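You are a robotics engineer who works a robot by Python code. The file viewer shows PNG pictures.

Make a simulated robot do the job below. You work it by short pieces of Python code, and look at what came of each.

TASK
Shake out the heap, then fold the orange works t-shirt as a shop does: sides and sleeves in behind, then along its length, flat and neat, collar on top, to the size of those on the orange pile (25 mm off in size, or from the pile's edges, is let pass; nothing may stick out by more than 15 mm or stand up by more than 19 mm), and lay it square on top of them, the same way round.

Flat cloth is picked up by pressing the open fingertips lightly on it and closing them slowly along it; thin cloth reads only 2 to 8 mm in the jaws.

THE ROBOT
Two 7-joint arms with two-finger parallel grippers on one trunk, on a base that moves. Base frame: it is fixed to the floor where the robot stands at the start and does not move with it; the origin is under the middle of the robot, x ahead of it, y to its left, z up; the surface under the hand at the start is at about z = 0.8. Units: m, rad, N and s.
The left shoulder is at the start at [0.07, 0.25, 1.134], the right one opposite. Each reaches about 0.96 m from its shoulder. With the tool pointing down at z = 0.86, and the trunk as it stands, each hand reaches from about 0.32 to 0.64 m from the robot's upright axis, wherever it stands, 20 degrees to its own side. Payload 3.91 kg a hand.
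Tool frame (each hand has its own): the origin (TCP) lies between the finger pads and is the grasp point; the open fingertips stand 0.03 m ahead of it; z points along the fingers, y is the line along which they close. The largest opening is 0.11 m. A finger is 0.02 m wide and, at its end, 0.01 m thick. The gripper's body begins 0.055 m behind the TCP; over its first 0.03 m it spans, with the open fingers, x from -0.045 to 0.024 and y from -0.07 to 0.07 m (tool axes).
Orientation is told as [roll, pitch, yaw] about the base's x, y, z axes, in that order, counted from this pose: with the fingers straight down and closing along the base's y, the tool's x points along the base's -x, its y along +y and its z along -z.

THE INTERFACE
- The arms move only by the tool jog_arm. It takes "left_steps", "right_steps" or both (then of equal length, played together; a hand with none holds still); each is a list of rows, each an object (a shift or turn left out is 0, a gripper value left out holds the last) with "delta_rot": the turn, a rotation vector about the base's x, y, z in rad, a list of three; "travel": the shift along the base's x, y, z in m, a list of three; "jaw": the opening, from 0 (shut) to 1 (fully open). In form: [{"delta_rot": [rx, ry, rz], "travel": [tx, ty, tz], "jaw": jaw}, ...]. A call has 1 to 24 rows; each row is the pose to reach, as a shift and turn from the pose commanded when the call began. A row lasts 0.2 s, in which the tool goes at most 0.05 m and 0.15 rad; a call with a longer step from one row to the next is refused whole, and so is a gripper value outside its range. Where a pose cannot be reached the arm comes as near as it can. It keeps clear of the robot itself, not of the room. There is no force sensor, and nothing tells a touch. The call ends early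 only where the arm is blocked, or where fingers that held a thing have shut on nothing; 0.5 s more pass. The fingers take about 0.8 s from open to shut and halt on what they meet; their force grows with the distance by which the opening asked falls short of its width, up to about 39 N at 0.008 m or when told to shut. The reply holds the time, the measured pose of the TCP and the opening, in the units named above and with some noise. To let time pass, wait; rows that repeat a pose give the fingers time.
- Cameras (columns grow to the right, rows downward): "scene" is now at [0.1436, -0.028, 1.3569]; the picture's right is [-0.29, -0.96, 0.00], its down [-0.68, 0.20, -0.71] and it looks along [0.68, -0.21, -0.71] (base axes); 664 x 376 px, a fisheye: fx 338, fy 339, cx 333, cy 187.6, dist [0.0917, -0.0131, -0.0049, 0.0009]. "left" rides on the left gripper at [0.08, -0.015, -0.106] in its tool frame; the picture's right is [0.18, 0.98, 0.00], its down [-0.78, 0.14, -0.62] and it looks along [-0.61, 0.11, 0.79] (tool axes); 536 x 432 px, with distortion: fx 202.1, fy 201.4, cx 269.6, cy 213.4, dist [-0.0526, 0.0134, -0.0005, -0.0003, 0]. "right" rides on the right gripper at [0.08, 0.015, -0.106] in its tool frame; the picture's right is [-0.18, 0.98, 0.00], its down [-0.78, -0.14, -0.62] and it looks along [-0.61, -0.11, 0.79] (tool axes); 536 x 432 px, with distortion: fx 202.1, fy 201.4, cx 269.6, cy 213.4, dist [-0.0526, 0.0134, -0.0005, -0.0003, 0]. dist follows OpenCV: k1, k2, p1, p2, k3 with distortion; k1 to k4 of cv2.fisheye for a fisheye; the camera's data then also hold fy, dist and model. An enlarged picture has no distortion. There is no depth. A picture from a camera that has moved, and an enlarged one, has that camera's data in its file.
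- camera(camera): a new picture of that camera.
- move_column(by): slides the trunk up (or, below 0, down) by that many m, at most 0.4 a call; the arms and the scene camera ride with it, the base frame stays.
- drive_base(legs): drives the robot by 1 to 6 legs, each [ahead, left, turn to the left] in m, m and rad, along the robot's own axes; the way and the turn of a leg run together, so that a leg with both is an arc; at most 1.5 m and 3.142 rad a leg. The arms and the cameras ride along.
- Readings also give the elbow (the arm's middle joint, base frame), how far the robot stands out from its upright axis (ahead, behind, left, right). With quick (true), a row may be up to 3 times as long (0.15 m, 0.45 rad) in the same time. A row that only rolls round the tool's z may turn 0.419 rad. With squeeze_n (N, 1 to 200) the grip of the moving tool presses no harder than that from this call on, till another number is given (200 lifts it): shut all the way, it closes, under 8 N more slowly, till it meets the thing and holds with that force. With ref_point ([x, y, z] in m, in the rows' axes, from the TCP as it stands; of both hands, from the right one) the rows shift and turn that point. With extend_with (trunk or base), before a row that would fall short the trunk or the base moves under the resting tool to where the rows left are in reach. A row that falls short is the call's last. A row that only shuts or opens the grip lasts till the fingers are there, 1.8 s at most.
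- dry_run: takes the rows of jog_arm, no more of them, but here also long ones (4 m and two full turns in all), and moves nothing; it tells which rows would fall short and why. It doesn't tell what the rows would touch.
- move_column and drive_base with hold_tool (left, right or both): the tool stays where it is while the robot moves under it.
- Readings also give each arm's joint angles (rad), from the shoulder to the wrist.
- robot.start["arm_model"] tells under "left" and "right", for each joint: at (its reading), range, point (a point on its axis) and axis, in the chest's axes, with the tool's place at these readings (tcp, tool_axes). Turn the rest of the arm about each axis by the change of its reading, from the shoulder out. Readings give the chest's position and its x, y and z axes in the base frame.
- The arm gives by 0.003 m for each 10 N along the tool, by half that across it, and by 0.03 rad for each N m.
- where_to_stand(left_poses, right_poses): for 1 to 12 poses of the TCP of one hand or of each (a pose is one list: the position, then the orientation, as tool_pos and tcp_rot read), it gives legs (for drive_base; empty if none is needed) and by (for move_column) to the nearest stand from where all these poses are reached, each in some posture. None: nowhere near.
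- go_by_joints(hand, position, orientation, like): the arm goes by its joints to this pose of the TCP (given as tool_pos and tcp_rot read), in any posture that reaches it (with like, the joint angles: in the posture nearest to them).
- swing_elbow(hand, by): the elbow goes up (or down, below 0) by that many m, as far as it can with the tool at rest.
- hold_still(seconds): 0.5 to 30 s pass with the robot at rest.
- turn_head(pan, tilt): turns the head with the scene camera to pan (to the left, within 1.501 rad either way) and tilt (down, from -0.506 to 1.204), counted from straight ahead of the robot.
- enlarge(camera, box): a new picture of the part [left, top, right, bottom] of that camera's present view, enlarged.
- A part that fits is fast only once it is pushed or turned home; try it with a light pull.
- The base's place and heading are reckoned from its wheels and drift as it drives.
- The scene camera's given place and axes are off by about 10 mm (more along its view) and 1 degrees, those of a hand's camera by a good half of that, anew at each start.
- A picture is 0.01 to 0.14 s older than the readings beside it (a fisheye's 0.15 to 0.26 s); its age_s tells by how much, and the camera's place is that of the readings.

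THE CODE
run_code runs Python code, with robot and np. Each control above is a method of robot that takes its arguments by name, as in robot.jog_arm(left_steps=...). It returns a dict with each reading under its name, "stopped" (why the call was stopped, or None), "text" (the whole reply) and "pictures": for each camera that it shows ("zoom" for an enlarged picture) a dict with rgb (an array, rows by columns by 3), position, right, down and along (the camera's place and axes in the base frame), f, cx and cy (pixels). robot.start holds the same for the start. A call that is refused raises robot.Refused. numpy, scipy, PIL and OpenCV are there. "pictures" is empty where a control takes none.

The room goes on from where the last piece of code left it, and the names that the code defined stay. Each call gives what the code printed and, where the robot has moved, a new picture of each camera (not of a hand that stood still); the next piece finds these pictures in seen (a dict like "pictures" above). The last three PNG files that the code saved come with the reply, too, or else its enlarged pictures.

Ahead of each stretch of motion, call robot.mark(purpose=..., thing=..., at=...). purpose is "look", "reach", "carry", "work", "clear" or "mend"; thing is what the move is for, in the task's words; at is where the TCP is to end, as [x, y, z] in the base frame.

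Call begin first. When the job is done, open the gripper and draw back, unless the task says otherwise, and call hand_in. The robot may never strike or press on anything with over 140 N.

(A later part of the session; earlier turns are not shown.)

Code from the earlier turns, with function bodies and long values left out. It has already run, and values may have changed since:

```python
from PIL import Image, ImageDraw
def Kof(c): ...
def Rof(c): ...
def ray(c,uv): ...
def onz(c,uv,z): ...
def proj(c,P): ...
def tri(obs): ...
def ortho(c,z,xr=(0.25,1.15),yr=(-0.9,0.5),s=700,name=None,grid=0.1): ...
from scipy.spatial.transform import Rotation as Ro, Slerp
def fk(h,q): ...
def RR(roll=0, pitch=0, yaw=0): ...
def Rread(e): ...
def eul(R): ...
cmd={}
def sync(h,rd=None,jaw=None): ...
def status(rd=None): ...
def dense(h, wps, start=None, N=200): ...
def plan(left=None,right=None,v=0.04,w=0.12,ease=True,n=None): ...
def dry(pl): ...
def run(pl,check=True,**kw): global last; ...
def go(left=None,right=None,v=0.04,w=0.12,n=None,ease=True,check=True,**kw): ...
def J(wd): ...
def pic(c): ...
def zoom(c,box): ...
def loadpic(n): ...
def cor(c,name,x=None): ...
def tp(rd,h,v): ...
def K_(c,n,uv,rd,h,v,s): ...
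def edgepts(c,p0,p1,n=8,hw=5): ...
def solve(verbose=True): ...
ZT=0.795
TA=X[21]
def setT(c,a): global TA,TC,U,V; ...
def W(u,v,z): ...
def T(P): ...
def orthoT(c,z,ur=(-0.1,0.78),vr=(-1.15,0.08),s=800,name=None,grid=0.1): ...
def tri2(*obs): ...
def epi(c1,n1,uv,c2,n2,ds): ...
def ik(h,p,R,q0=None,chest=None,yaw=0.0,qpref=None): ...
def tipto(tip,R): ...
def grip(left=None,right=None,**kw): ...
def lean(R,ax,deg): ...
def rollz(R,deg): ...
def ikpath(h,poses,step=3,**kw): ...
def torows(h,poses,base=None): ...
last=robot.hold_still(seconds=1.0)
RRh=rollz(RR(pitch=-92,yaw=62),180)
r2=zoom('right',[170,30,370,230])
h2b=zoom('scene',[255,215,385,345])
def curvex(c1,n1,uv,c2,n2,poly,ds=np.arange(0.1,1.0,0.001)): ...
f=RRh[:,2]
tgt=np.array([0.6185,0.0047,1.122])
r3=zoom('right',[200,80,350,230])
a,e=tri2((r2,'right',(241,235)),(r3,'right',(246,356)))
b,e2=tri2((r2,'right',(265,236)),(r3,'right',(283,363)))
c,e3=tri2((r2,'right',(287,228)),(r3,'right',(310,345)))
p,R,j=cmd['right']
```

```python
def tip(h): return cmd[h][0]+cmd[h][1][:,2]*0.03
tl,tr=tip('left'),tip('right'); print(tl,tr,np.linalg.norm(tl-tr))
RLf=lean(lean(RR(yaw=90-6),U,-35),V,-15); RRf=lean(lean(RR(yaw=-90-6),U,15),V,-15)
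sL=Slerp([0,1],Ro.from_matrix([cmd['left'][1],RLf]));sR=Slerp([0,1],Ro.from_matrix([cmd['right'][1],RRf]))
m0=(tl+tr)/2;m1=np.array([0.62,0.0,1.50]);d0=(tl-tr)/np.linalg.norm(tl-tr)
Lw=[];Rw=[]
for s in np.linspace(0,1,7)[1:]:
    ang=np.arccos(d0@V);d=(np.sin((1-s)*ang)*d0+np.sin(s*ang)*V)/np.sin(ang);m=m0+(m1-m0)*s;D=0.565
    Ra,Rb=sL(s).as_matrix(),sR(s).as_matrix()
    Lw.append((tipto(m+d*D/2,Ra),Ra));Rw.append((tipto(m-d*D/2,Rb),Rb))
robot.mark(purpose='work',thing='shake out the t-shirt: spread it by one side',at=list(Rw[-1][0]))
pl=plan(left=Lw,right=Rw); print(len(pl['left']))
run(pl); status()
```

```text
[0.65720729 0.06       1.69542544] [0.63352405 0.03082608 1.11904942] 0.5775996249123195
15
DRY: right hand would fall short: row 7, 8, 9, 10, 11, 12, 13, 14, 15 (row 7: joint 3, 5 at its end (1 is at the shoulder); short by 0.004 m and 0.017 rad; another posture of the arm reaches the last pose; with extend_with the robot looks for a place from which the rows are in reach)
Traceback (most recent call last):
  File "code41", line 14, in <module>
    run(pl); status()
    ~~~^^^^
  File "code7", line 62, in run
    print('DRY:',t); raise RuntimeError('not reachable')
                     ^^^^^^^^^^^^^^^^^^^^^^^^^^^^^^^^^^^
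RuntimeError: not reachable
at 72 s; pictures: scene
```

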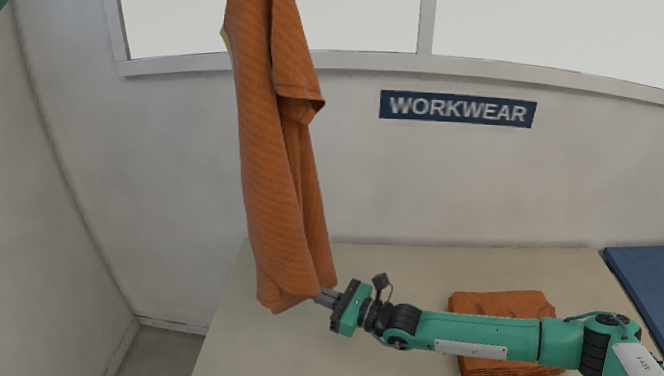

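```python
def fkw(h,q,chest=None,yaw=0.0):
    ch=np.array(chest if chest is not None else last['chest position']);Rb=Ro.from_euler('z',yaw).as_matrix();a,b,_=fk(h,q);return ch+Rb@a,Rb@b
q0=np.array(last['right_joint angles']);print(q0)
q1=ik('right',Rw[-1][0],RRf,q0=[1.7,1.0,-1.5,1.8,-1.6,1.3,-0.7]);print(q1);q1=q1[0]
pe,Re=fkw('right',q0);dp=cmd['right'][0]-pe;dR=Ro.from_matrix(cmd['right'][1]@Re.T).as_rotvec()
Rw2=[];Lw2=[]
tl1=Lw[-1][0]+RLf[:,2]*0.03
for s in np.linspace(0,1,9)[1:]:
    g=np.array([s,s,s,s,min(1,s*1.3),min(1,s*1.15),s])
    p,R=fkw('right',q0+(q1-q0)*g);p=p+dp*(1-s);R=Ro.from_rotvec(dR*(1-s)).as_matrix()@R
    if s==1: p,R=Rw[-1][0],RRf
    t=p+R[:,2]*0.03;l=tl+(tl1-tl)*s;l=t+(l-t)/np.linalg.norm(l-t)*0.562
    Ra=sL(s).as_matrix();Rw2.append((p,R));Lw2.append((tipto(l,Ra),Ra));print(np.round(t,3),np.round(l,3))
pl=plan(left=Lw2,right=Rw2); print(len(pl['left']),dry(pl))
```

```text
[ 0.948  0.613 -1.553  1.614 -2.11  -0.34  -0.005]
(array([ 1.96,  0.96, -1.38,  1.7 , -1.3 ,  1.67, -0.67]), np.float64(0.0), np.float64(0.0), array([ 0.3 , -0.56,  1.53]))
[ 0.685 -0.002  1.139] [0.655 0.091 1.692]
[ 0.717 -0.041  1.169] [0.649 0.132 1.699]
[ 0.727 -0.083  1.207] [0.642 0.183 1.695]
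[ 0.716 -0.125  1.254] [0.64  0.238 1.676]
[ 0.685 -0.167  1.307] [0.645 0.286 1.638]
[ 0.638 -0.209  1.365] [0.655 0.309 1.584]
[ 0.599 -0.266  1.425] [0.655 0.283 1.53 ]
[ 0.589 -0.281  1.5  ] [0.65  0.278 1.5  ]
17 every row is in reach
at 73 s; pictures: scene
```

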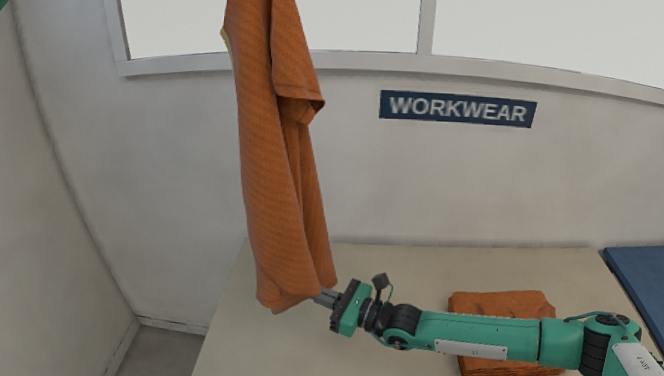

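```python
Rw3=[];Lw3=[]
for s,(p,R),(pL,Ra) in zip(np.linspace(0,1,9)[1:],Rw2,Lw2):
    t=p+R[:,2]*0.03;t[0]=0.4*t[0]+0.6*(tr[0]+(0.589-tr[0])*s)
    l=tl+(tl1-tl)*s;l=t+(l-t)/np.linalg.norm(l-t)*0.562
    Rw3.append((tipto(t,R),R));Lw3.append((tipto(l,Ra),Ra))
pl=plan(left=Lw3,right=Rw3); run(pl); last=robot.hold_still(seconds=0.6); status()
h1=zoom('scene',[130,60,520,376])
```

```text
left [0.6436 0.2969 1.5241] rpy [-17.9  33.4  74. ] err mm [-2.4  1.3  0.4] rot [ 0.006 -0.     0.004] w 0.0026 q [1.911, 0.932, -1.438, 1.412, 2.168, -1.513, 1.997] elb [0.3092, 0.5599, 1.5211]
right [ 0.5787 -0.2867  1.5291] rpy [ 15.3  14.5 -92.3] err mm [-2.1  1.   1.1] rot [ 0.002  0.004 -0.004] w 0.0026 q [1.808, 0.929, -1.14, 1.717, -1.375, 1.791, -0.623] elb [0.3151, -0.559, 1.501]
t 77.6 stopped None base [0.0014, -0.0038, 0.001] chest [0.0057, 0.0002, 1.4328]
at 78 s; pictures: scene, right, left, 129_zoom.png
```

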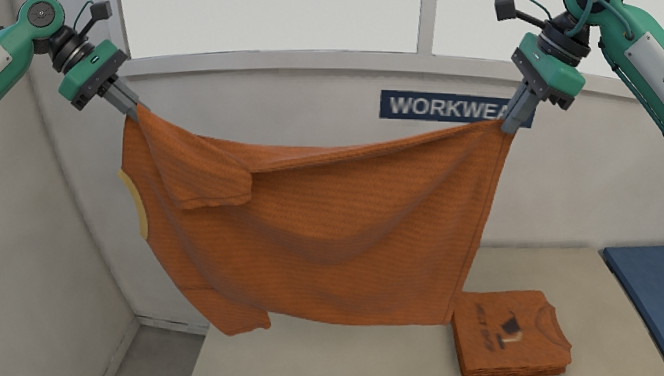

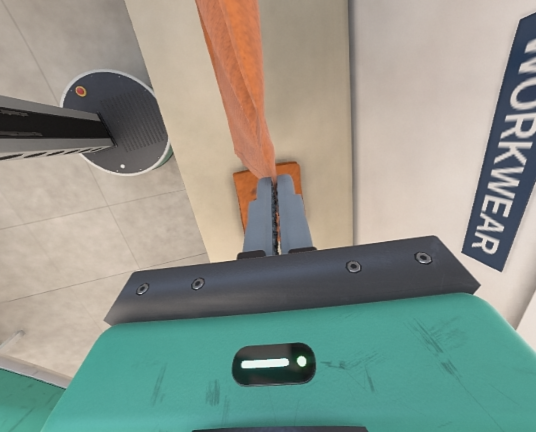

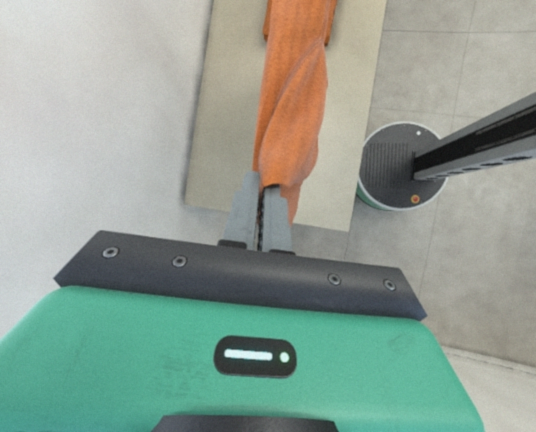

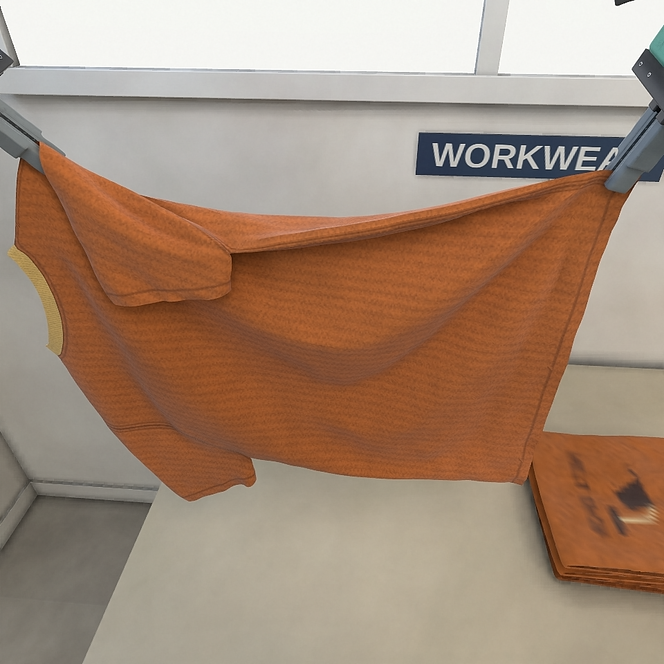

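```python
def onu(c,uv,u0):
    d=ray(c,uv);p=np.array(c['position']);t=(u0-T(p)[0,0])/(d@U);return T(p+d*t[:,None])
print(T(tip('left')),T(tip('right')))
u0=T(tip('left'))[0,0]
c=cor(h1,'scene')
for n,uv in dict(gripL=(35,165),gripR=(612,188),neckT=(8,250),neckB=(50,352),shoulderB=(113,424),cuffB1=(188,500),cuffB2=(254,485),armpitB=(250,458),hemB=(527,482),hemT=(632,185),cuffT1=(113,304),cuffT2=(231,296),armpitT=(232,252),sag=(320,215)).items():
    print(n,np.round(onu(c,uv,u0)[0],3))
```

```text
[[ 0.23448574 -0.08509497  1.5       ]] [[ 0.2343543  -0.64709496  1.5       ]]
gripL [ 0.234 -0.059  1.5  ]
gripR [ 0.234 -0.648  1.495]
neckT [0.234 0.013 1.394]
neckB [0.234 0.018 1.233]
shoulderB [ 0.234 -0.032  1.091]
cuffB1 [ 0.234 -0.114  0.902]
cuffB2 [ 0.234 -0.235  0.959]
armpitB [ 0.234 -0.236  1.03 ]
hemB [ 0.234 -0.663  1.016]
hemT [ 0.234 -0.665  1.499]
cuffT1 [ 0.234 -0.095  1.321]
cuffT2 [ 0.234 -0.247  1.342]
armpitT [ 0.234 -0.256  1.404]
sag [ 0.234 -0.358  1.454]
at 78 s; pictures: none, as the robot has not moved
```

```python
def resync():
    for h in cmd: sync(h)
def RT(yaw,tu=0,tv=0):  # yaw in table axes; fingers lean toward +u by tu, toward +v by tv (deg)
    return lean(lean(RR(yaw=yaw+np.degrees(TA)),U,tv),V,-tu)
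def TW(u,v,z,R,j=None): return (tipto(W(u,v,z),R),R,j)
robot.mark(purpose='carry',thing='t-shirt, to lay it flat face down',at=list(W(-0.04,-0.68,1.28)))
last=robot.drive_base(legs=[[-0.067,0.045,-0.11]]); resync(); status()
print('axis',T([*last['robot x, y, heading'][:2],0]),T(tip('left')),T(tip('right')))
RLa=RT(90,0,-30);RRa=RT(-90,0,12)
go(left=[TW(-0.035,-0.108,1.50,RLa)],right=[TW(-0.035,-0.683,1.50,RRa)],v=0.03)
last=robot.move_column(by=-0.2); resync()
last=robot.turn_head(pan=0.0,tilt=0.92)
status()
```

```text
left [0.6051 0.2746 1.5252] rpy [-18.   33.5  67.6] err mm [0. 0. 0.] rot [0. 0. 0.] w 0.0026 q [1.911, 0.93, -1.438, 1.407, 2.166, -1.513, 1.995] elb [0.3029, 0.5701, 1.5209]
right [ 0.4753 -0.2988  1.5301] rpy [ 15.4  14.4 -98.6] err mm [0. 0. 0.] rot [0. 0. 0.] w 0.0026 q [1.808, 0.927, -1.141, 1.716, -1.377, 1.789, -0.627] elb [0.1859, -0.5421, 1.5009]
t 79.3 stopped None base [-0.0608, 0.0498, -0.112] chest [-0.063, 0.05, 1.4331]
axis [[-0.44768661 -0.3892502   0.        ]] [[ 0.19430825 -0.11095195  1.50141929]] [[ 0.13146314 -0.6705168   1.50208514]]
left [0.3842 0.2977 1.3255] rpy [-0.1 30.  83.5] err mm [ 0.6  0.2 -0.9] rot [0. 0. 0.] w 0.0026 q [2.082, 1.253, -1.414, 1.988, 2.349, -1.655, 2.531] elb [0.1961, 0.6471, 1.306]
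right [ 0.3191 -0.295   1.3287] rpy [  0.   12.1 -96.3] err mm [ 0.5  0.4 -0.7] rot [0. 0. 0.] w 0.0026 q [1.981, 1.112, -1.232, 1.983, -0.949, 1.927, -0.476] elb [0.1121, -0.5751, 1.3161]
t 85.8 stopped None base [-0.0603, 0.0497, -0.112] chest [-0.0619, 0.0484, 1.2324]
at 86 s; pictures: scene, right, left
```

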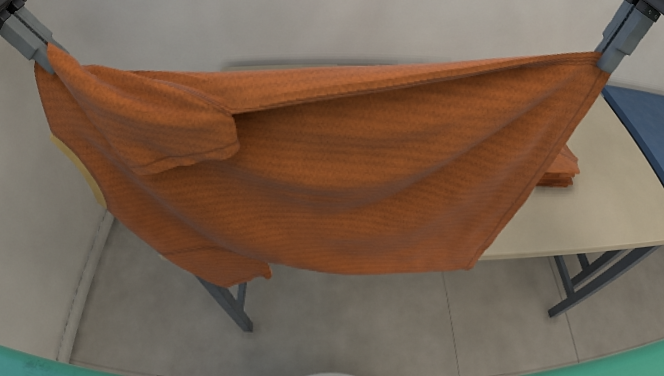

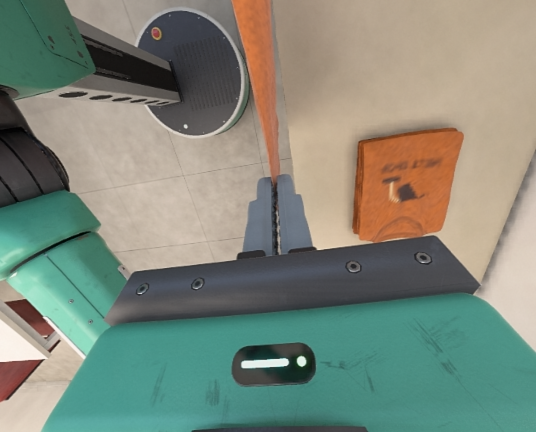

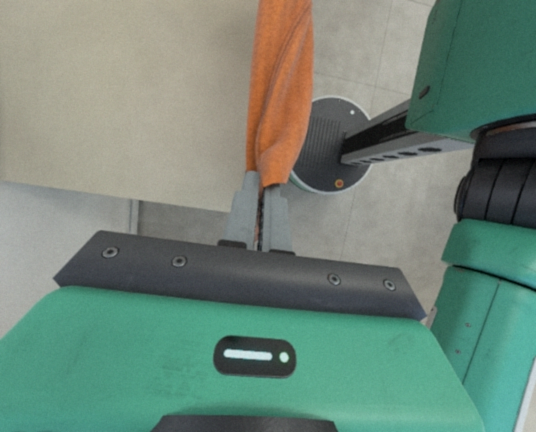

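```python
sL_,sR_=cor(seen['left'],'left'),cor(seen['right'],'right')
print('near edge (right cam)',np.round(T(onz(sR_,edgepts(seen['right'],(272,10),(303,235),n=4),ZT)),3))
print('left edge (left cam)',np.round(T(onz(sL_,edgepts(seen['left'],(10,182),(215,211),n=4),ZT)),3))
print('pile',np.round(T(onz(sR_,[(362,141),(463,134),(360,238)],0.85)),3))
robot.mark(purpose='carry',thing='t-shirt, drawn flat onto the table',at=list(W(0.33,-0.683,0.90)))
wp=[(-0.035,1.12,0),(-0.01,0.98,5),(0.10,0.90,12),(0.33,0.87,20)]
pl=plan(left=[TW(u,-0.108,z,RT(90,t,-25)) for u,z,t in wp],right=[TW(u,-0.683,z,RT(-90,t,10)) for u,z,t in wp],v=0.035)
print(len(pl['left']),dry(pl))
```

```text
near edge (right cam) [[-2.000e-03 -3.920e-01  7.950e-01]
 [ 2.000e-03 -5.580e-01  7.950e-01]
 [ 1.000e-03 -7.670e-01  7.950e-01]
 [ 2.400e-02 -1.049e+00  7.950e-01]]
left edge (left cam) [[ 0.699 -0.008  0.795]
 [ 0.503 -0.007  0.795]
 [ 0.294 -0.005  0.795]
 [ 0.078 -0.006  0.795]]
pile [[ 0.198 -0.735  0.85 ]
 [ 0.472 -0.758  0.85 ]
 [ 0.197 -1.056  0.85 ]]
21 every row is in reach
at 86 s; pictures: scene
```

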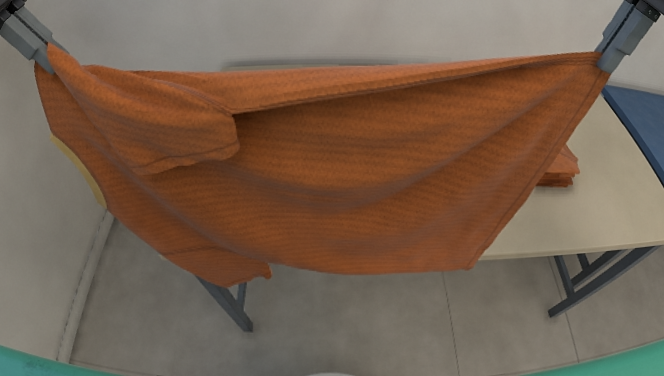

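```python
run(pl); status()
h1=zoom('scene',[130,40,520,330])
```

```text
left [0.7356 0.2575 0.894 ] rpy [-21.4  23.3  75. ] err mm [ 0.6 -0.8 -1.5] rot [0.003 0.007 0.002] w 0.0026 q [1.36, 0.719, -1.674, 1.115, 1.895, -0.831, 1.721] elb [0.364, 0.5021, 1.166]
right [ 0.6707 -0.331   0.896 ] rpy [ 19.9   9.5 -92.6] err mm [ 1.1  0.  -1.8] rot [0.002 0.007 0.005] w 0.0026 q [1.318, 0.691, -1.553, 1.192, -1.712, 0.977, -1.091] elb [0.259, -0.4799, 1.154]
t 91.4 stopped None base [-0.0603, 0.0497, -0.112] chest [-0.0594, 0.0481, 1.2338]
at 91 s; pictures: scene, right, left, 141_zoom.png
```

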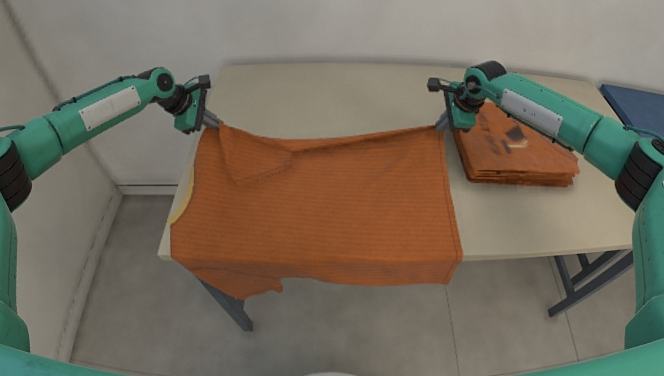

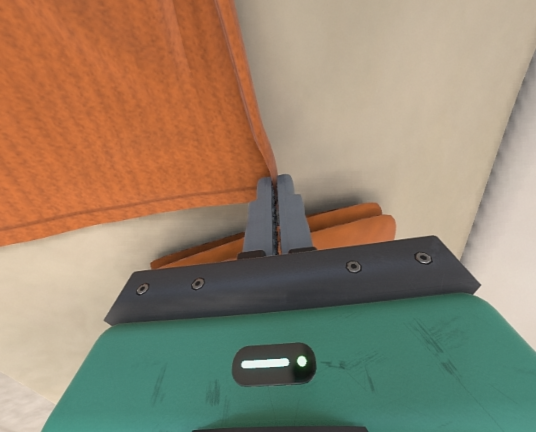

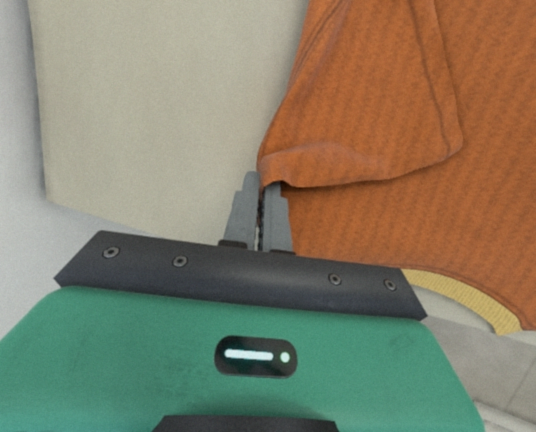

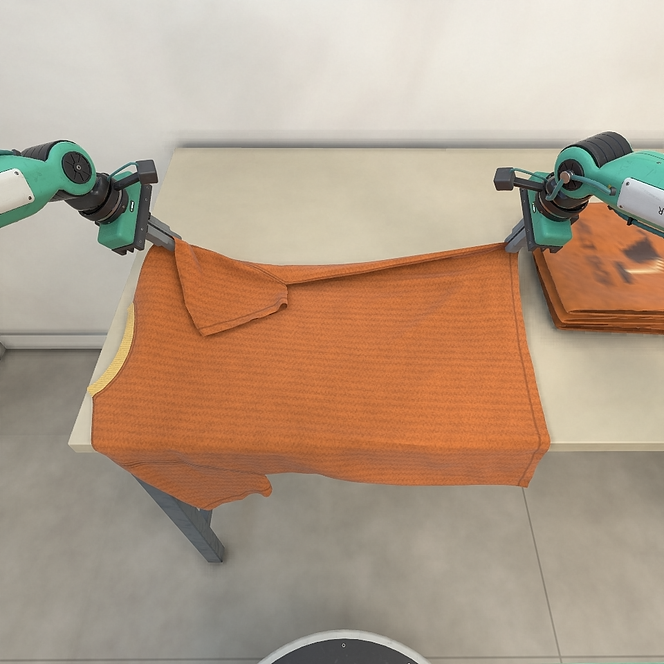

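```python
robot.mark(purpose='carry',thing='t-shirt, drawn flat onto the table',at=list(W(0.60,-0.685,0.84)))
last=robot.drive_base(legs=[[0.23,0.0,0.0]]); resync(); status()
print('axis',T([*last['robot x, y, heading'][:2],0]),T(tip('left')),T(tip('right')))
S=pic('scene'); orthoT(cor(S,'scene'),ZT+0.003,(-0.15,0.78),(-1.12,0.08),900,'o1.png');
```

```text
left [0.9572 0.2333 0.8956] rpy [-21.6  23.3  75. ] err mm [0. 0. 0.] rot [0. 0. 0.] w 0.0026 q [1.36, 0.723, -1.676, 1.119, 1.894, -0.829, 1.723] elb [0.586, 0.4781, 1.1669]
right [ 0.8932 -0.3555  0.8979] rpy [ 20.4   9.5 -92.5] err mm [0. 0. 0.] rot [0. 0. 0.] w 0.0026 q [1.318, 0.696, -1.555, 1.201, -1.719, 0.972, -1.082] elb [0.4819, -0.5071, 1.154]
t 93.5 stopped None base [0.1611, 0.022, -0.105] chest [0.1628, 0.0222, 1.2338]
axis [[-0.22407872 -0.39270867  0.        ]] [[ 0.55349794 -0.10852369  0.86998533]] [[ 0.55491877 -0.68287363  0.87016758]]
at 94 s; pictures: scene, right, left, o1.png
```

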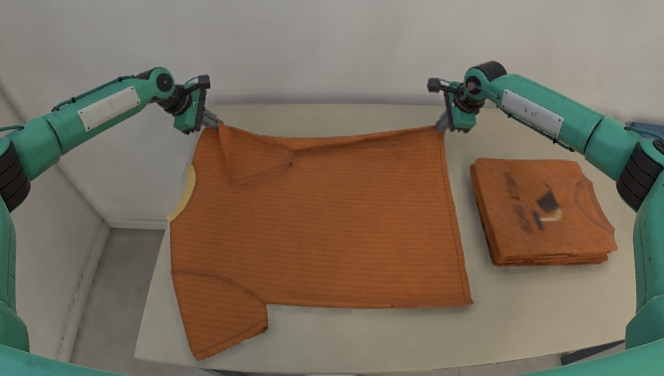

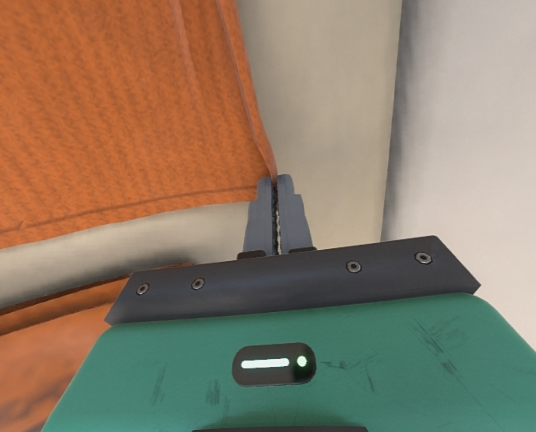

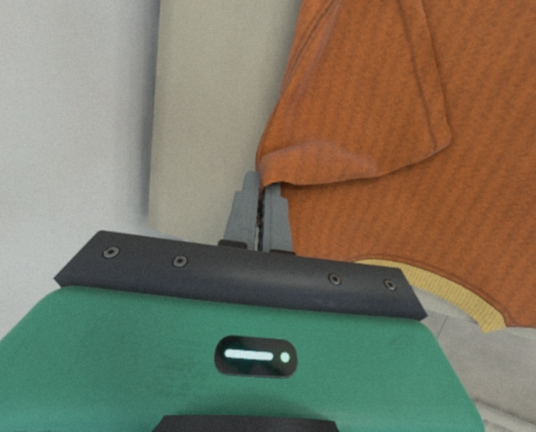

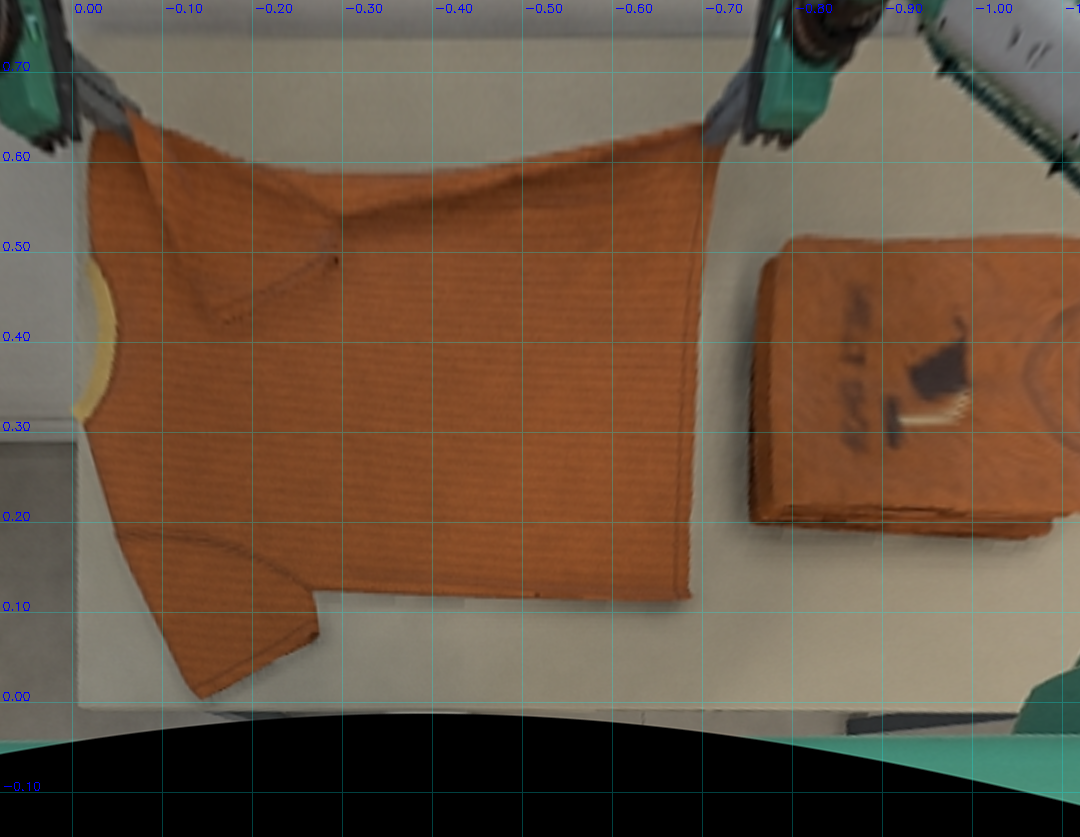

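```python
robot.mark(purpose='carry',thing='t-shirt, far edge laid down',at=list(W(0.615,-0.686,0.84)))
go(left=[TW(0.60,-0.113,0.812,RT(90,5,-25))],right=[TW(0.615,-0.686,0.812,RT(-90,5,8))],v=0.02)
status()
robot.mark(purpose='clear',thing='far shoulder of the t-shirt',at=list(W(0.56,-0.07,0.95)))
grip(left=J(0.022))
p,R,j=cmd['left']
go(left=[(p-R[:,2]*0.045+V*0.01,R),TW(0.54,-0.09,0.92,RT(90,0,-10),J(0.04))],v=0.03)
status()
S=pic('scene'); zs=zoom('scene',[150,70,490,370]); orthoT(cor(zs,'scene'),ZT+0.003,(-0.05,0.75),(-0.8,0.05),1200,'o1.png',0.05);
```

```text
DRY: left hand would fall short: row 6 (row 6: joint 4 at its end (1 is at the shoulder); short by 0.008 m and 0.017 rad; the last pose is in reach with the trunk moved by -0.05 m; with extend_with the robot looks for a place from which the rows are in reach)
right hand would fall short: row 6 (row 6: the arm is stretched; short by 0.01 m and 0.035 rad; the last pose is in reach with the trunk moved by -0.1 m; with extend_with the robot looks for a place from which the rows are in reach)
Traceback (most recent call last):
  File "code49", line 3, in <module>
    go(left=[TW(0.60,-0.113,0.812,RT(90,5,-25))],right=[TW(0.615,-0.686,0.812,RT(-90,5,8))],v=0.02)
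    ~~^^^^^^^^^^^^^^^^^^^^^^^^^^^^^^^^^^^^^^^^^^^^^^^^^^^^^^^^^^^^^^^^^^^^^^^^^^^^^^^^^^^^^^^^^^^^^
  File "code7", line 73, in go
    return run(plan(left,right,v,w,ease,n),check=check,**kw)
  File "code7", line 62, in run
    print('DRY:',t); raise RuntimeError('not reachable')
                     ^^^^^^^^^^^^^^^^^^^^^^^^^^^^^^^^^^^
RuntimeError: not reachable
at 94 s; pictures: scene
```

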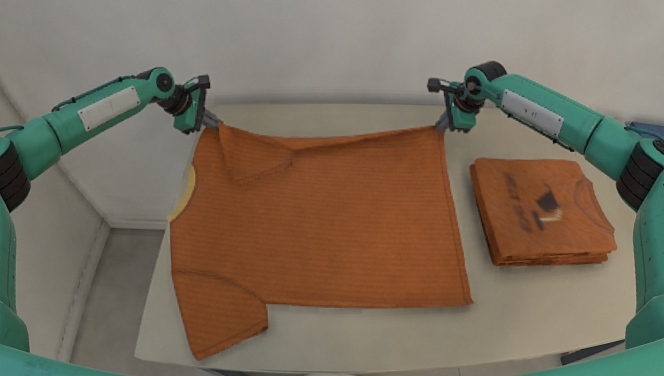

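```python
robot.mark(purpose='carry',thing='t-shirt, far edge laid down',at=list(W(0.615,-0.686,0.84)))
go(left=[TW(0.60,-0.113,0.813,RT(90,16,-25))],right=[TW(0.615,-0.686,0.812,RT(-90,18,8))],v=0.02)
status()
robot.mark(purpose='clear',thing='far shoulder of the t-shirt',at=list(W(0.54,-0.09,0.95)))
grip(left=J(0.022))
p,R,j=cmd['left']
go(left=[(p-R[:,2]*0.045+V*0.01,R),TW(0.53,-0.09,0.92,RT(90,0,-10),J(0.04))],v=0.03)
status()
S=pic('scene'); zs=zoom('scene',[150,70,490,370]); orthoT(cor(zs,'scene'),ZT+0.003,(-0.05,0.75),(-0.8,0.05),1200,'o1.png',0.05);
```

```text
left [1.0066 0.2239 0.8383] rpy [-17.5  23.7  76.3] err mm [ 1.9  0.2 -0.8] rot [ 0.005 -0.001 -0.002] w 0.0026 q [1.26, 0.466, -1.58, 0.627, 1.995, -0.963, 1.461] elb [0.6199, 0.3859, 1.122]
right [ 0.9553 -0.3643  0.8391] rpy [ 18.2   7.7 -93.7] err mm [ 1.7 -0.2 -1.2] rot [ 0.002 -0.001  0.001] w 0.0026 q [1.26, 0.442, -1.522, 0.71, -1.63, 0.958, -1.342] elb [0.535, -0.424, 1.122]
t 95.3 stopped None base [0.1612, 0.022, -0.105] chest [0.1645, 0.0218, 1.2338]
widths 0.0224 0.0026 t 96.7
left [0.9459 0.2448 0.949 ] rpy [ 0.   9.7 83.8] err mm [ 1.7 -1.1 -0.5] rot [ 0.006 -0.001  0.001] w 0.0384 q [1.531, 0.599, -1.78, 0.998, 1.831, -1.29, 1.925] elb [0.6169, 0.4342, 1.217]
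right [ 0.9554 -0.3641  0.839 ] rpy [ 18.3   7.7 -93.7] err mm [ 1.8  0.  -1.3] rot [ 0.001 -0.003  0.001] w 0.0026 q [1.258, 0.44, -1.522, 0.707, -1.63, 0.956, -1.344] elb [0.535, -0.424, 1.122]
t 99.2 stopped None base [0.1612, 0.022, -0.105] chest [0.1644, 0.0221, 1.2347]
at 99 s; pictures: scene, right, left, o1.png
```

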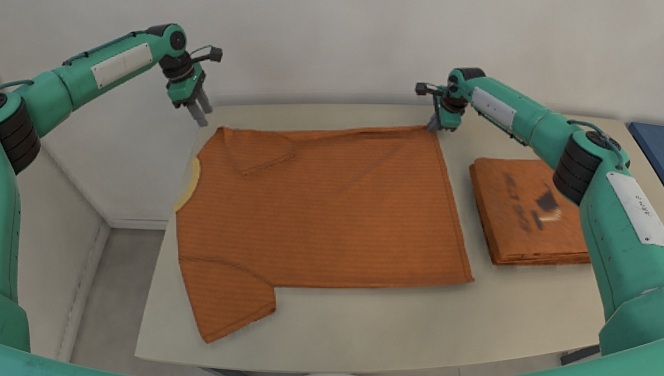

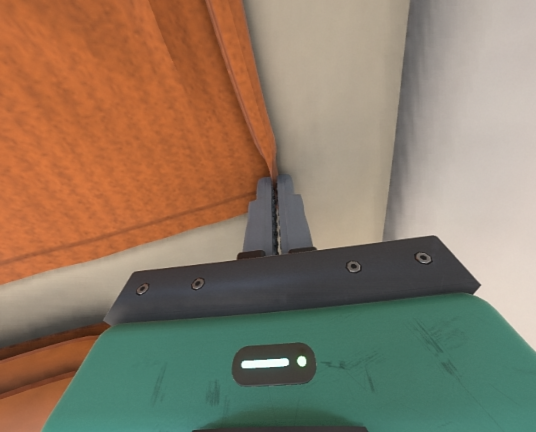

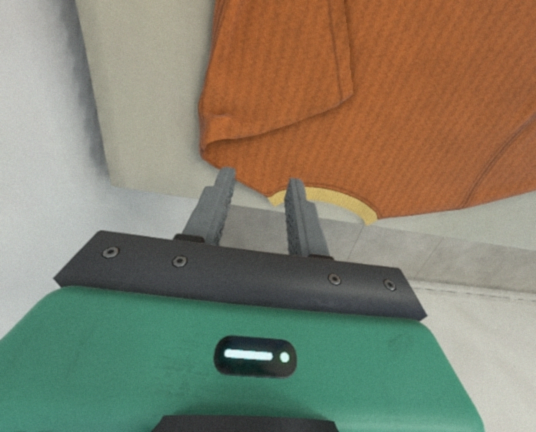

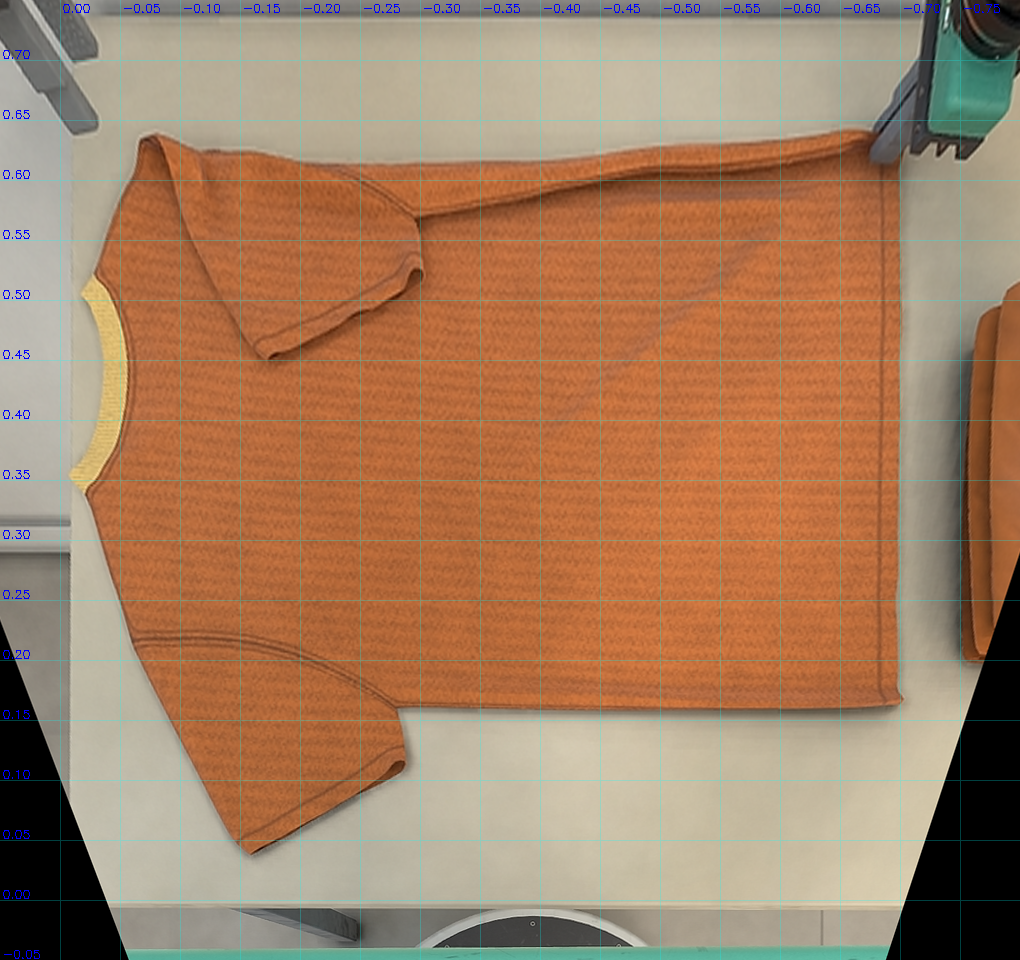

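```python
C1=dict(seen); la=zoom('left',[190,0,400,230])
robot.mark(purpose='reach',thing='far sleeve cuff',at=list(W(0.478,-0.18,0.83)))
go(left=[TW(0.478,-0.178,0.84,RT(90,0,0),J(0.045))],v=0.03)
status()
lb=zoom('left',[170,60,370,240])
sb=zoom('scene',[205,115,315,195])
```

```text
left [0.8849 0.1586 0.8694] rpy [ 0.1  0.  83.8] err mm [ 2.5 -0.3 -0.6] rot [0.    0.002 0.001] w 0.0445 q [1.494, 0.494, -1.927, 1.206, 1.648, -1.18, 2.283] elb [0.632, 0.396, 1.202]
right [ 0.9553 -0.3642  0.839 ] rpy [ 18.3   7.7 -93.7] err mm [ 1.7 -0.1 -1.3] rot [ 0.001 -0.003  0.001] w 0.0026 q [1.257, 0.438, -1.52, 0.702, -1.63, 0.955, -1.347] elb [0.535, -0.423, 1.1228]
t 101.2 stopped None base [0.1612, 0.022, -0.105] chest [0.1644, 0.0217, 1.2367]
at 101 s; pictures: scene, left, 156_zoom.png, 159_zoom.png, 160_zoom.png
```

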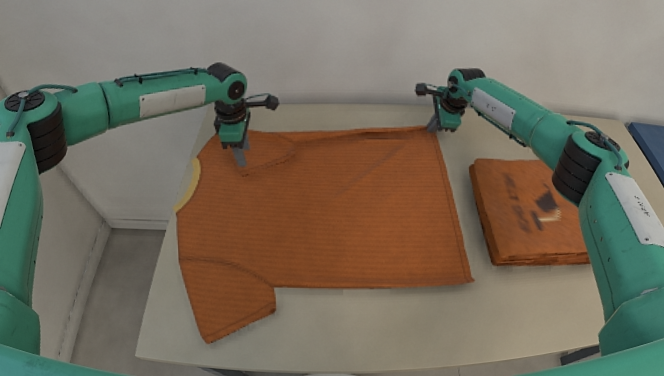

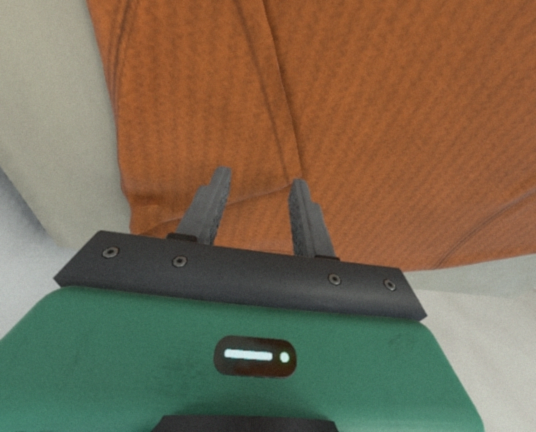

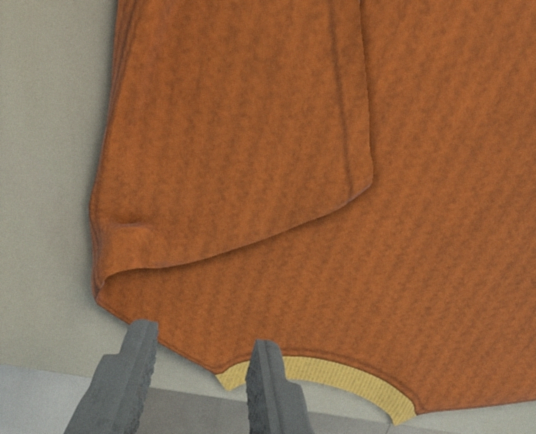

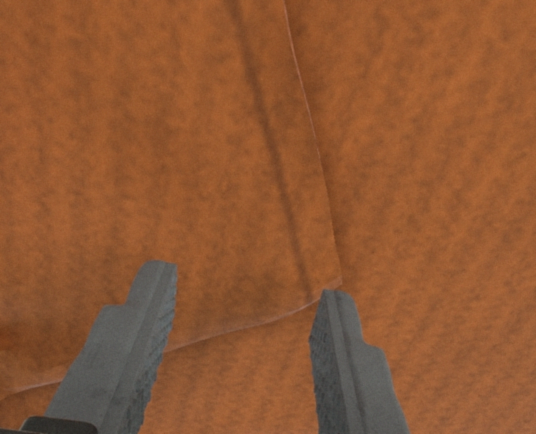

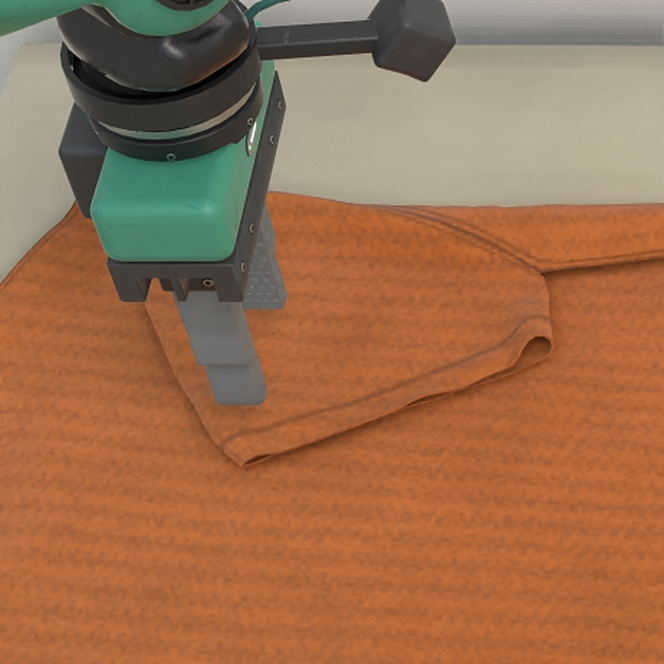

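```python
def tT(*obs):
    p,e=tri([(cor(c,n),uv) for c,n,uv in obs]); return np.round(T(p)[0],4),np.round(e,1).tolist()
print('cuff',tT((la,'left',(373,184)),(lb,'left',(342,283))))
print('cuff',tT((sb,'scene',(243,465)),(lb,'left',(342,283))))
print('cuff',tT((sb,'scene',(243,465)),(la,'left',(373,184))))
print('stitch',tT((sb,'scene',(224,444)),(lb,'left',(309,303)),(la,'left',(348,205))))
print('tips',T([tp(last,'left',(x,-0.022,0.03)) for x in (-.01,.01)]),proj(cor(sb,'scene'),[tp(last,'left',(x,y,0.03)) for x in (-.01,.01) for y in (-0.022,0.032)]))
for nm,P in (('neck near',W(0.338,-0.021,0.798)),('neck far',W(0.523,-0.029,0.798))): print(nm,proj(cor(zs,'scene'),P),proj(cor(la,'left'),P))
Image.fromarray(zs['rgb']).resize((1328,1328),Image.BICUBIC).crop((0,200,700,900)).save('t.png')
```

```text
cuff (array([ 0.4425, -0.1736,  0.8054]), [[-1.4, -0.6], [2.1, 1.1]])
cuff (array([ 0.4436, -0.175 ,  0.8059]), [[-1.7, -0.6], [0.6, -1.9]])
cuff (array([ 0.4424, -0.1747,  0.8064]), [[-3.3, 0.8], [0.0, -2.6]])
stitch (array([ 0.4541, -0.1629,  0.8058]), [[-6.9, 1.8], [-0.0, 0.5], [-0.1, -5.7]])
tips [[ 0.50245629 -0.16803362  0.83935606]
 [ 0.5024837  -0.1880336   0.83935606]] [[230.63557587 311.24790487]
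 [209.72900392 404.71330616]
 [276.57224615 311.22930173]
 [257.53399009 404.67342742]]
neck near [[ 81.54154884 306.94052343]] [[415.47193241 412.94438716]]
neck far [[121.56431488 206.788338  ]] [[204.78139771 371.94326905]]
at 101 s; pictures: t.png
```

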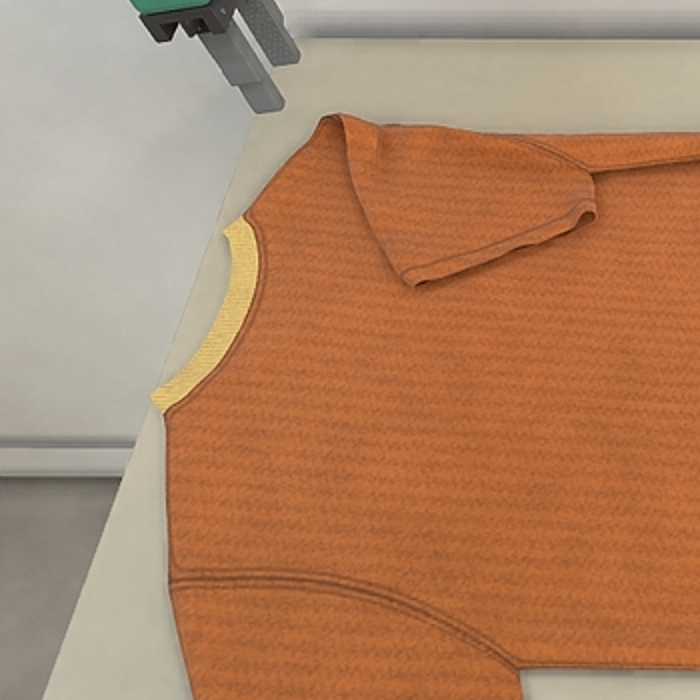

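```python
go(left=[TW(0.465,-0.176,0.815,RT(90),J(0.045)),TW(0.465,-0.176,0.8035,RT(90),J(0.045))],v=0.012)
status()
lc=zoom('left',[190,110,340,240])
sc=zoom('scene',[215,135,285,195])
```

```text
left [0.8719 0.1621 0.8337] rpy [ 0.1  0.  83.7] err mm [ 2.2 -0.2  0.2] rot [ 0.     0.002 -0.001] w 0.0445 q [1.468, 0.496, -1.969, 1.223, 1.635, -1.119, 2.302] elb [0.63, 0.398, 1.1871]
right [ 0.9553 -0.3642  0.839 ] rpy [ 18.3   7.7 -93.7] err mm [ 1.7 -0.1 -1.3] rot [ 0.001 -0.003  0.001] w 0.0026 q [1.262, 0.443, -1.522, 0.714, -1.632, 0.96, -1.34] elb [0.5351, -0.425, 1.1209]
t 102.7 stopped None base [0.1612, 0.022, -0.105] chest [0.1643, 0.0218, 1.232]
at 103 s; pictures: scene, left, 164_zoom.png, 165_zoom.png
```

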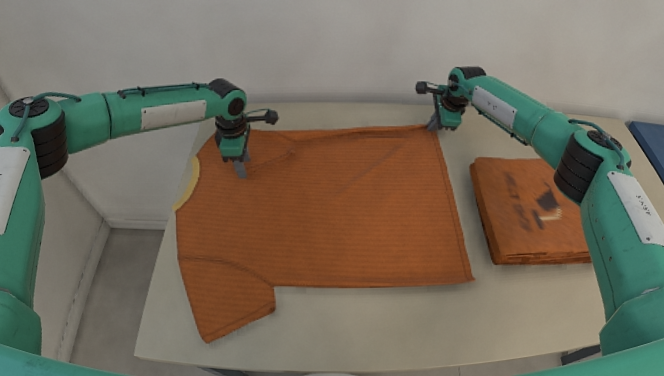

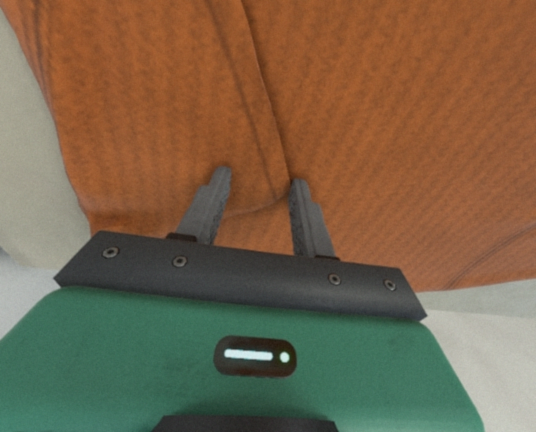

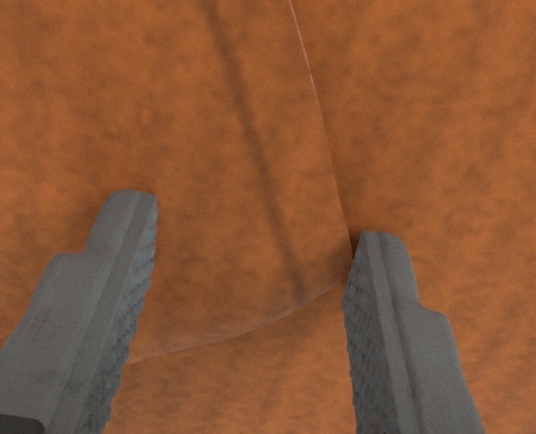

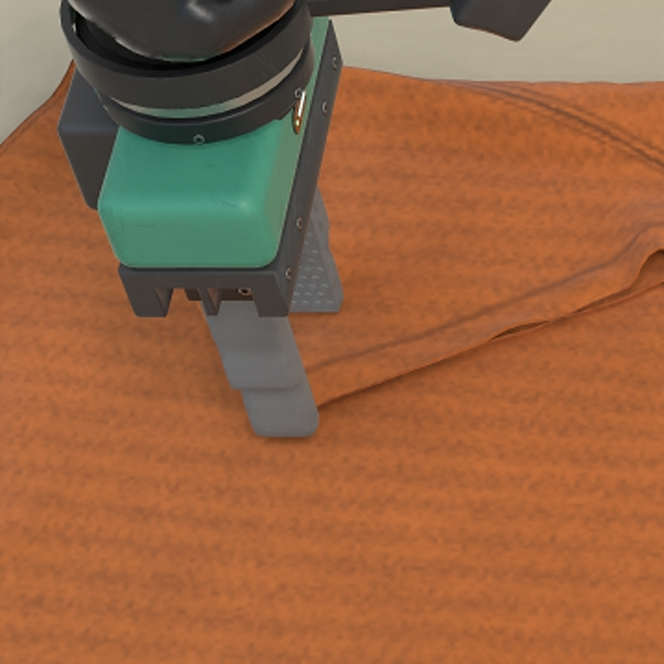

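```python
robot.mark(purpose='work',thing='pinch the far sleeve cuff',at=list(cmd['left'][0]))
p,R,j=cmd['left']
run({'left':[(p,R,J(w)) for w in (0.038,0.031,0.024,0.017)]},check=False)
status()
lc=zoom('left',[190,110,340,240])
sc=zoom('scene',[215,135,285,195])
```

```text
left [0.8721 0.1618 0.8335] rpy [ 0.3  0.  83.7] err mm [ 2.4 -0.5 -0. ] rot [ 0.001  0.006 -0.001] w 0.0157 q [1.466, 0.496, -1.967, 1.22, 1.637, -1.121, 2.299] elb [0.6301, 0.3971, 1.1869]
right [ 0.9554 -0.3642  0.8389] rpy [ 18.3   7.7 -93.7] err mm [ 1.8 -0.1 -1.4] rot [ 0.001 -0.003  0.001] w 0.0026 q [1.262, 0.443, -1.522, 0.714, -1.632, 0.96, -1.34] elb [0.5351, -0.425, 1.1209]
t 104.4 stopped None base [0.1612, 0.022, -0.105] chest [0.1643, 0.0216, 1.232]
at 104 s; pictures: scene, left, 168_zoom.png, 169_zoom.png
```

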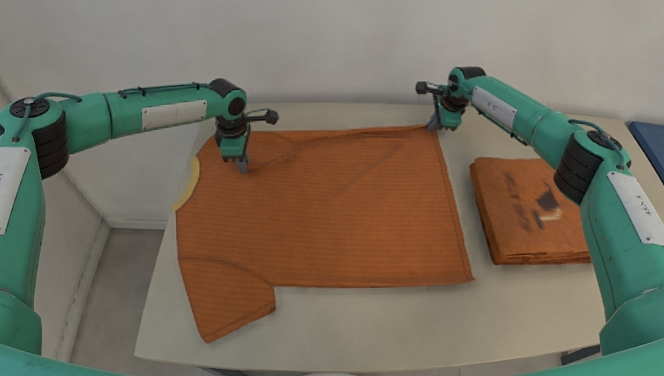

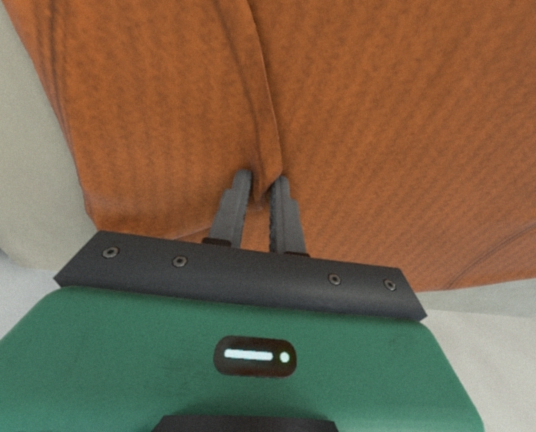

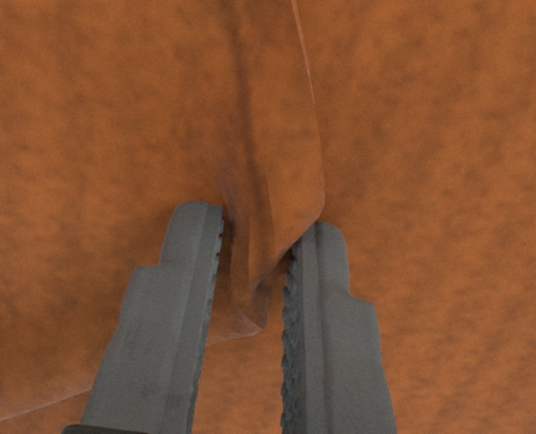

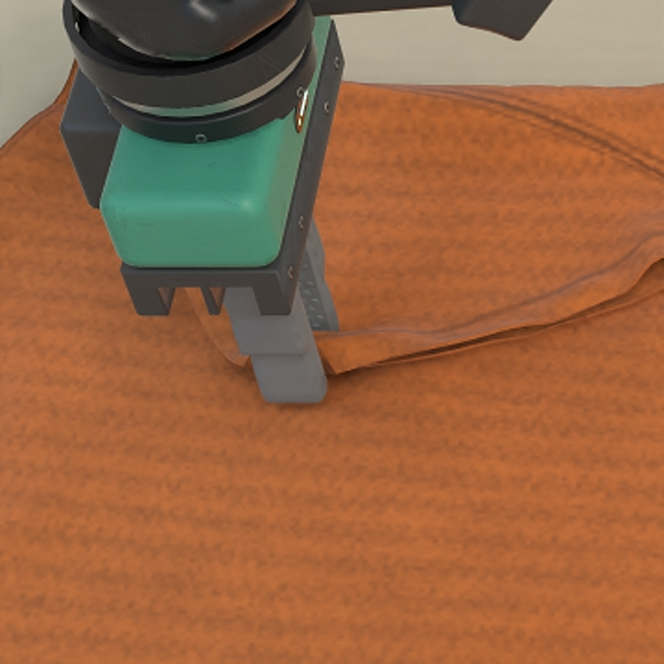

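```python
grip(left=0.0)
robot.mark(purpose='work',thing='fold the far side and sleeve in',at=list(W(0.38,-0.176,0.84)))
go(left=[TW(0.47,-0.176,0.85,RT(90,0,0)),TW(0.46,-0.176,0.92,RT(90,10,0))],right=[TW(0.60,-0.686,0.838,RT(-90,18,8)),TW(0.555,-0.686,0.858,RT(-90,22,8))],v=0.025)
status()
sc=zoom('scene',[150,60,490,300])
```

```text
widths 0.0032 0.0026 t 105.3
left [0.8617 0.1634 0.9494] rpy [-9.8 -0.1 83.9] err mm [ 2.2 -0.1 -0.1] rot [0.002 0.003 0.002] w 0.0032 q [1.658, 0.632, -1.951, 1.525, 1.513, -1.136, 2.494] elb [0.611, 0.447, 1.256]
right [ 0.8939 -0.3579  0.8841] rpy [ 22.2   7.3 -93.4] err mm [ 1.8 -0.5 -1.4] rot [-0.001  0.    -0.003] w 0.0026 q [1.307, 0.696, -1.58, 1.22, -1.796, 0.932, -1.016] elb [0.4811, -0.507, 1.1511]
t 107.0 stopped None base [0.1612, 0.022, -0.105] chest [0.1643, 0.0213, 1.2345]
at 107 s; pictures: scene, right, left, 174_zoom.png
```

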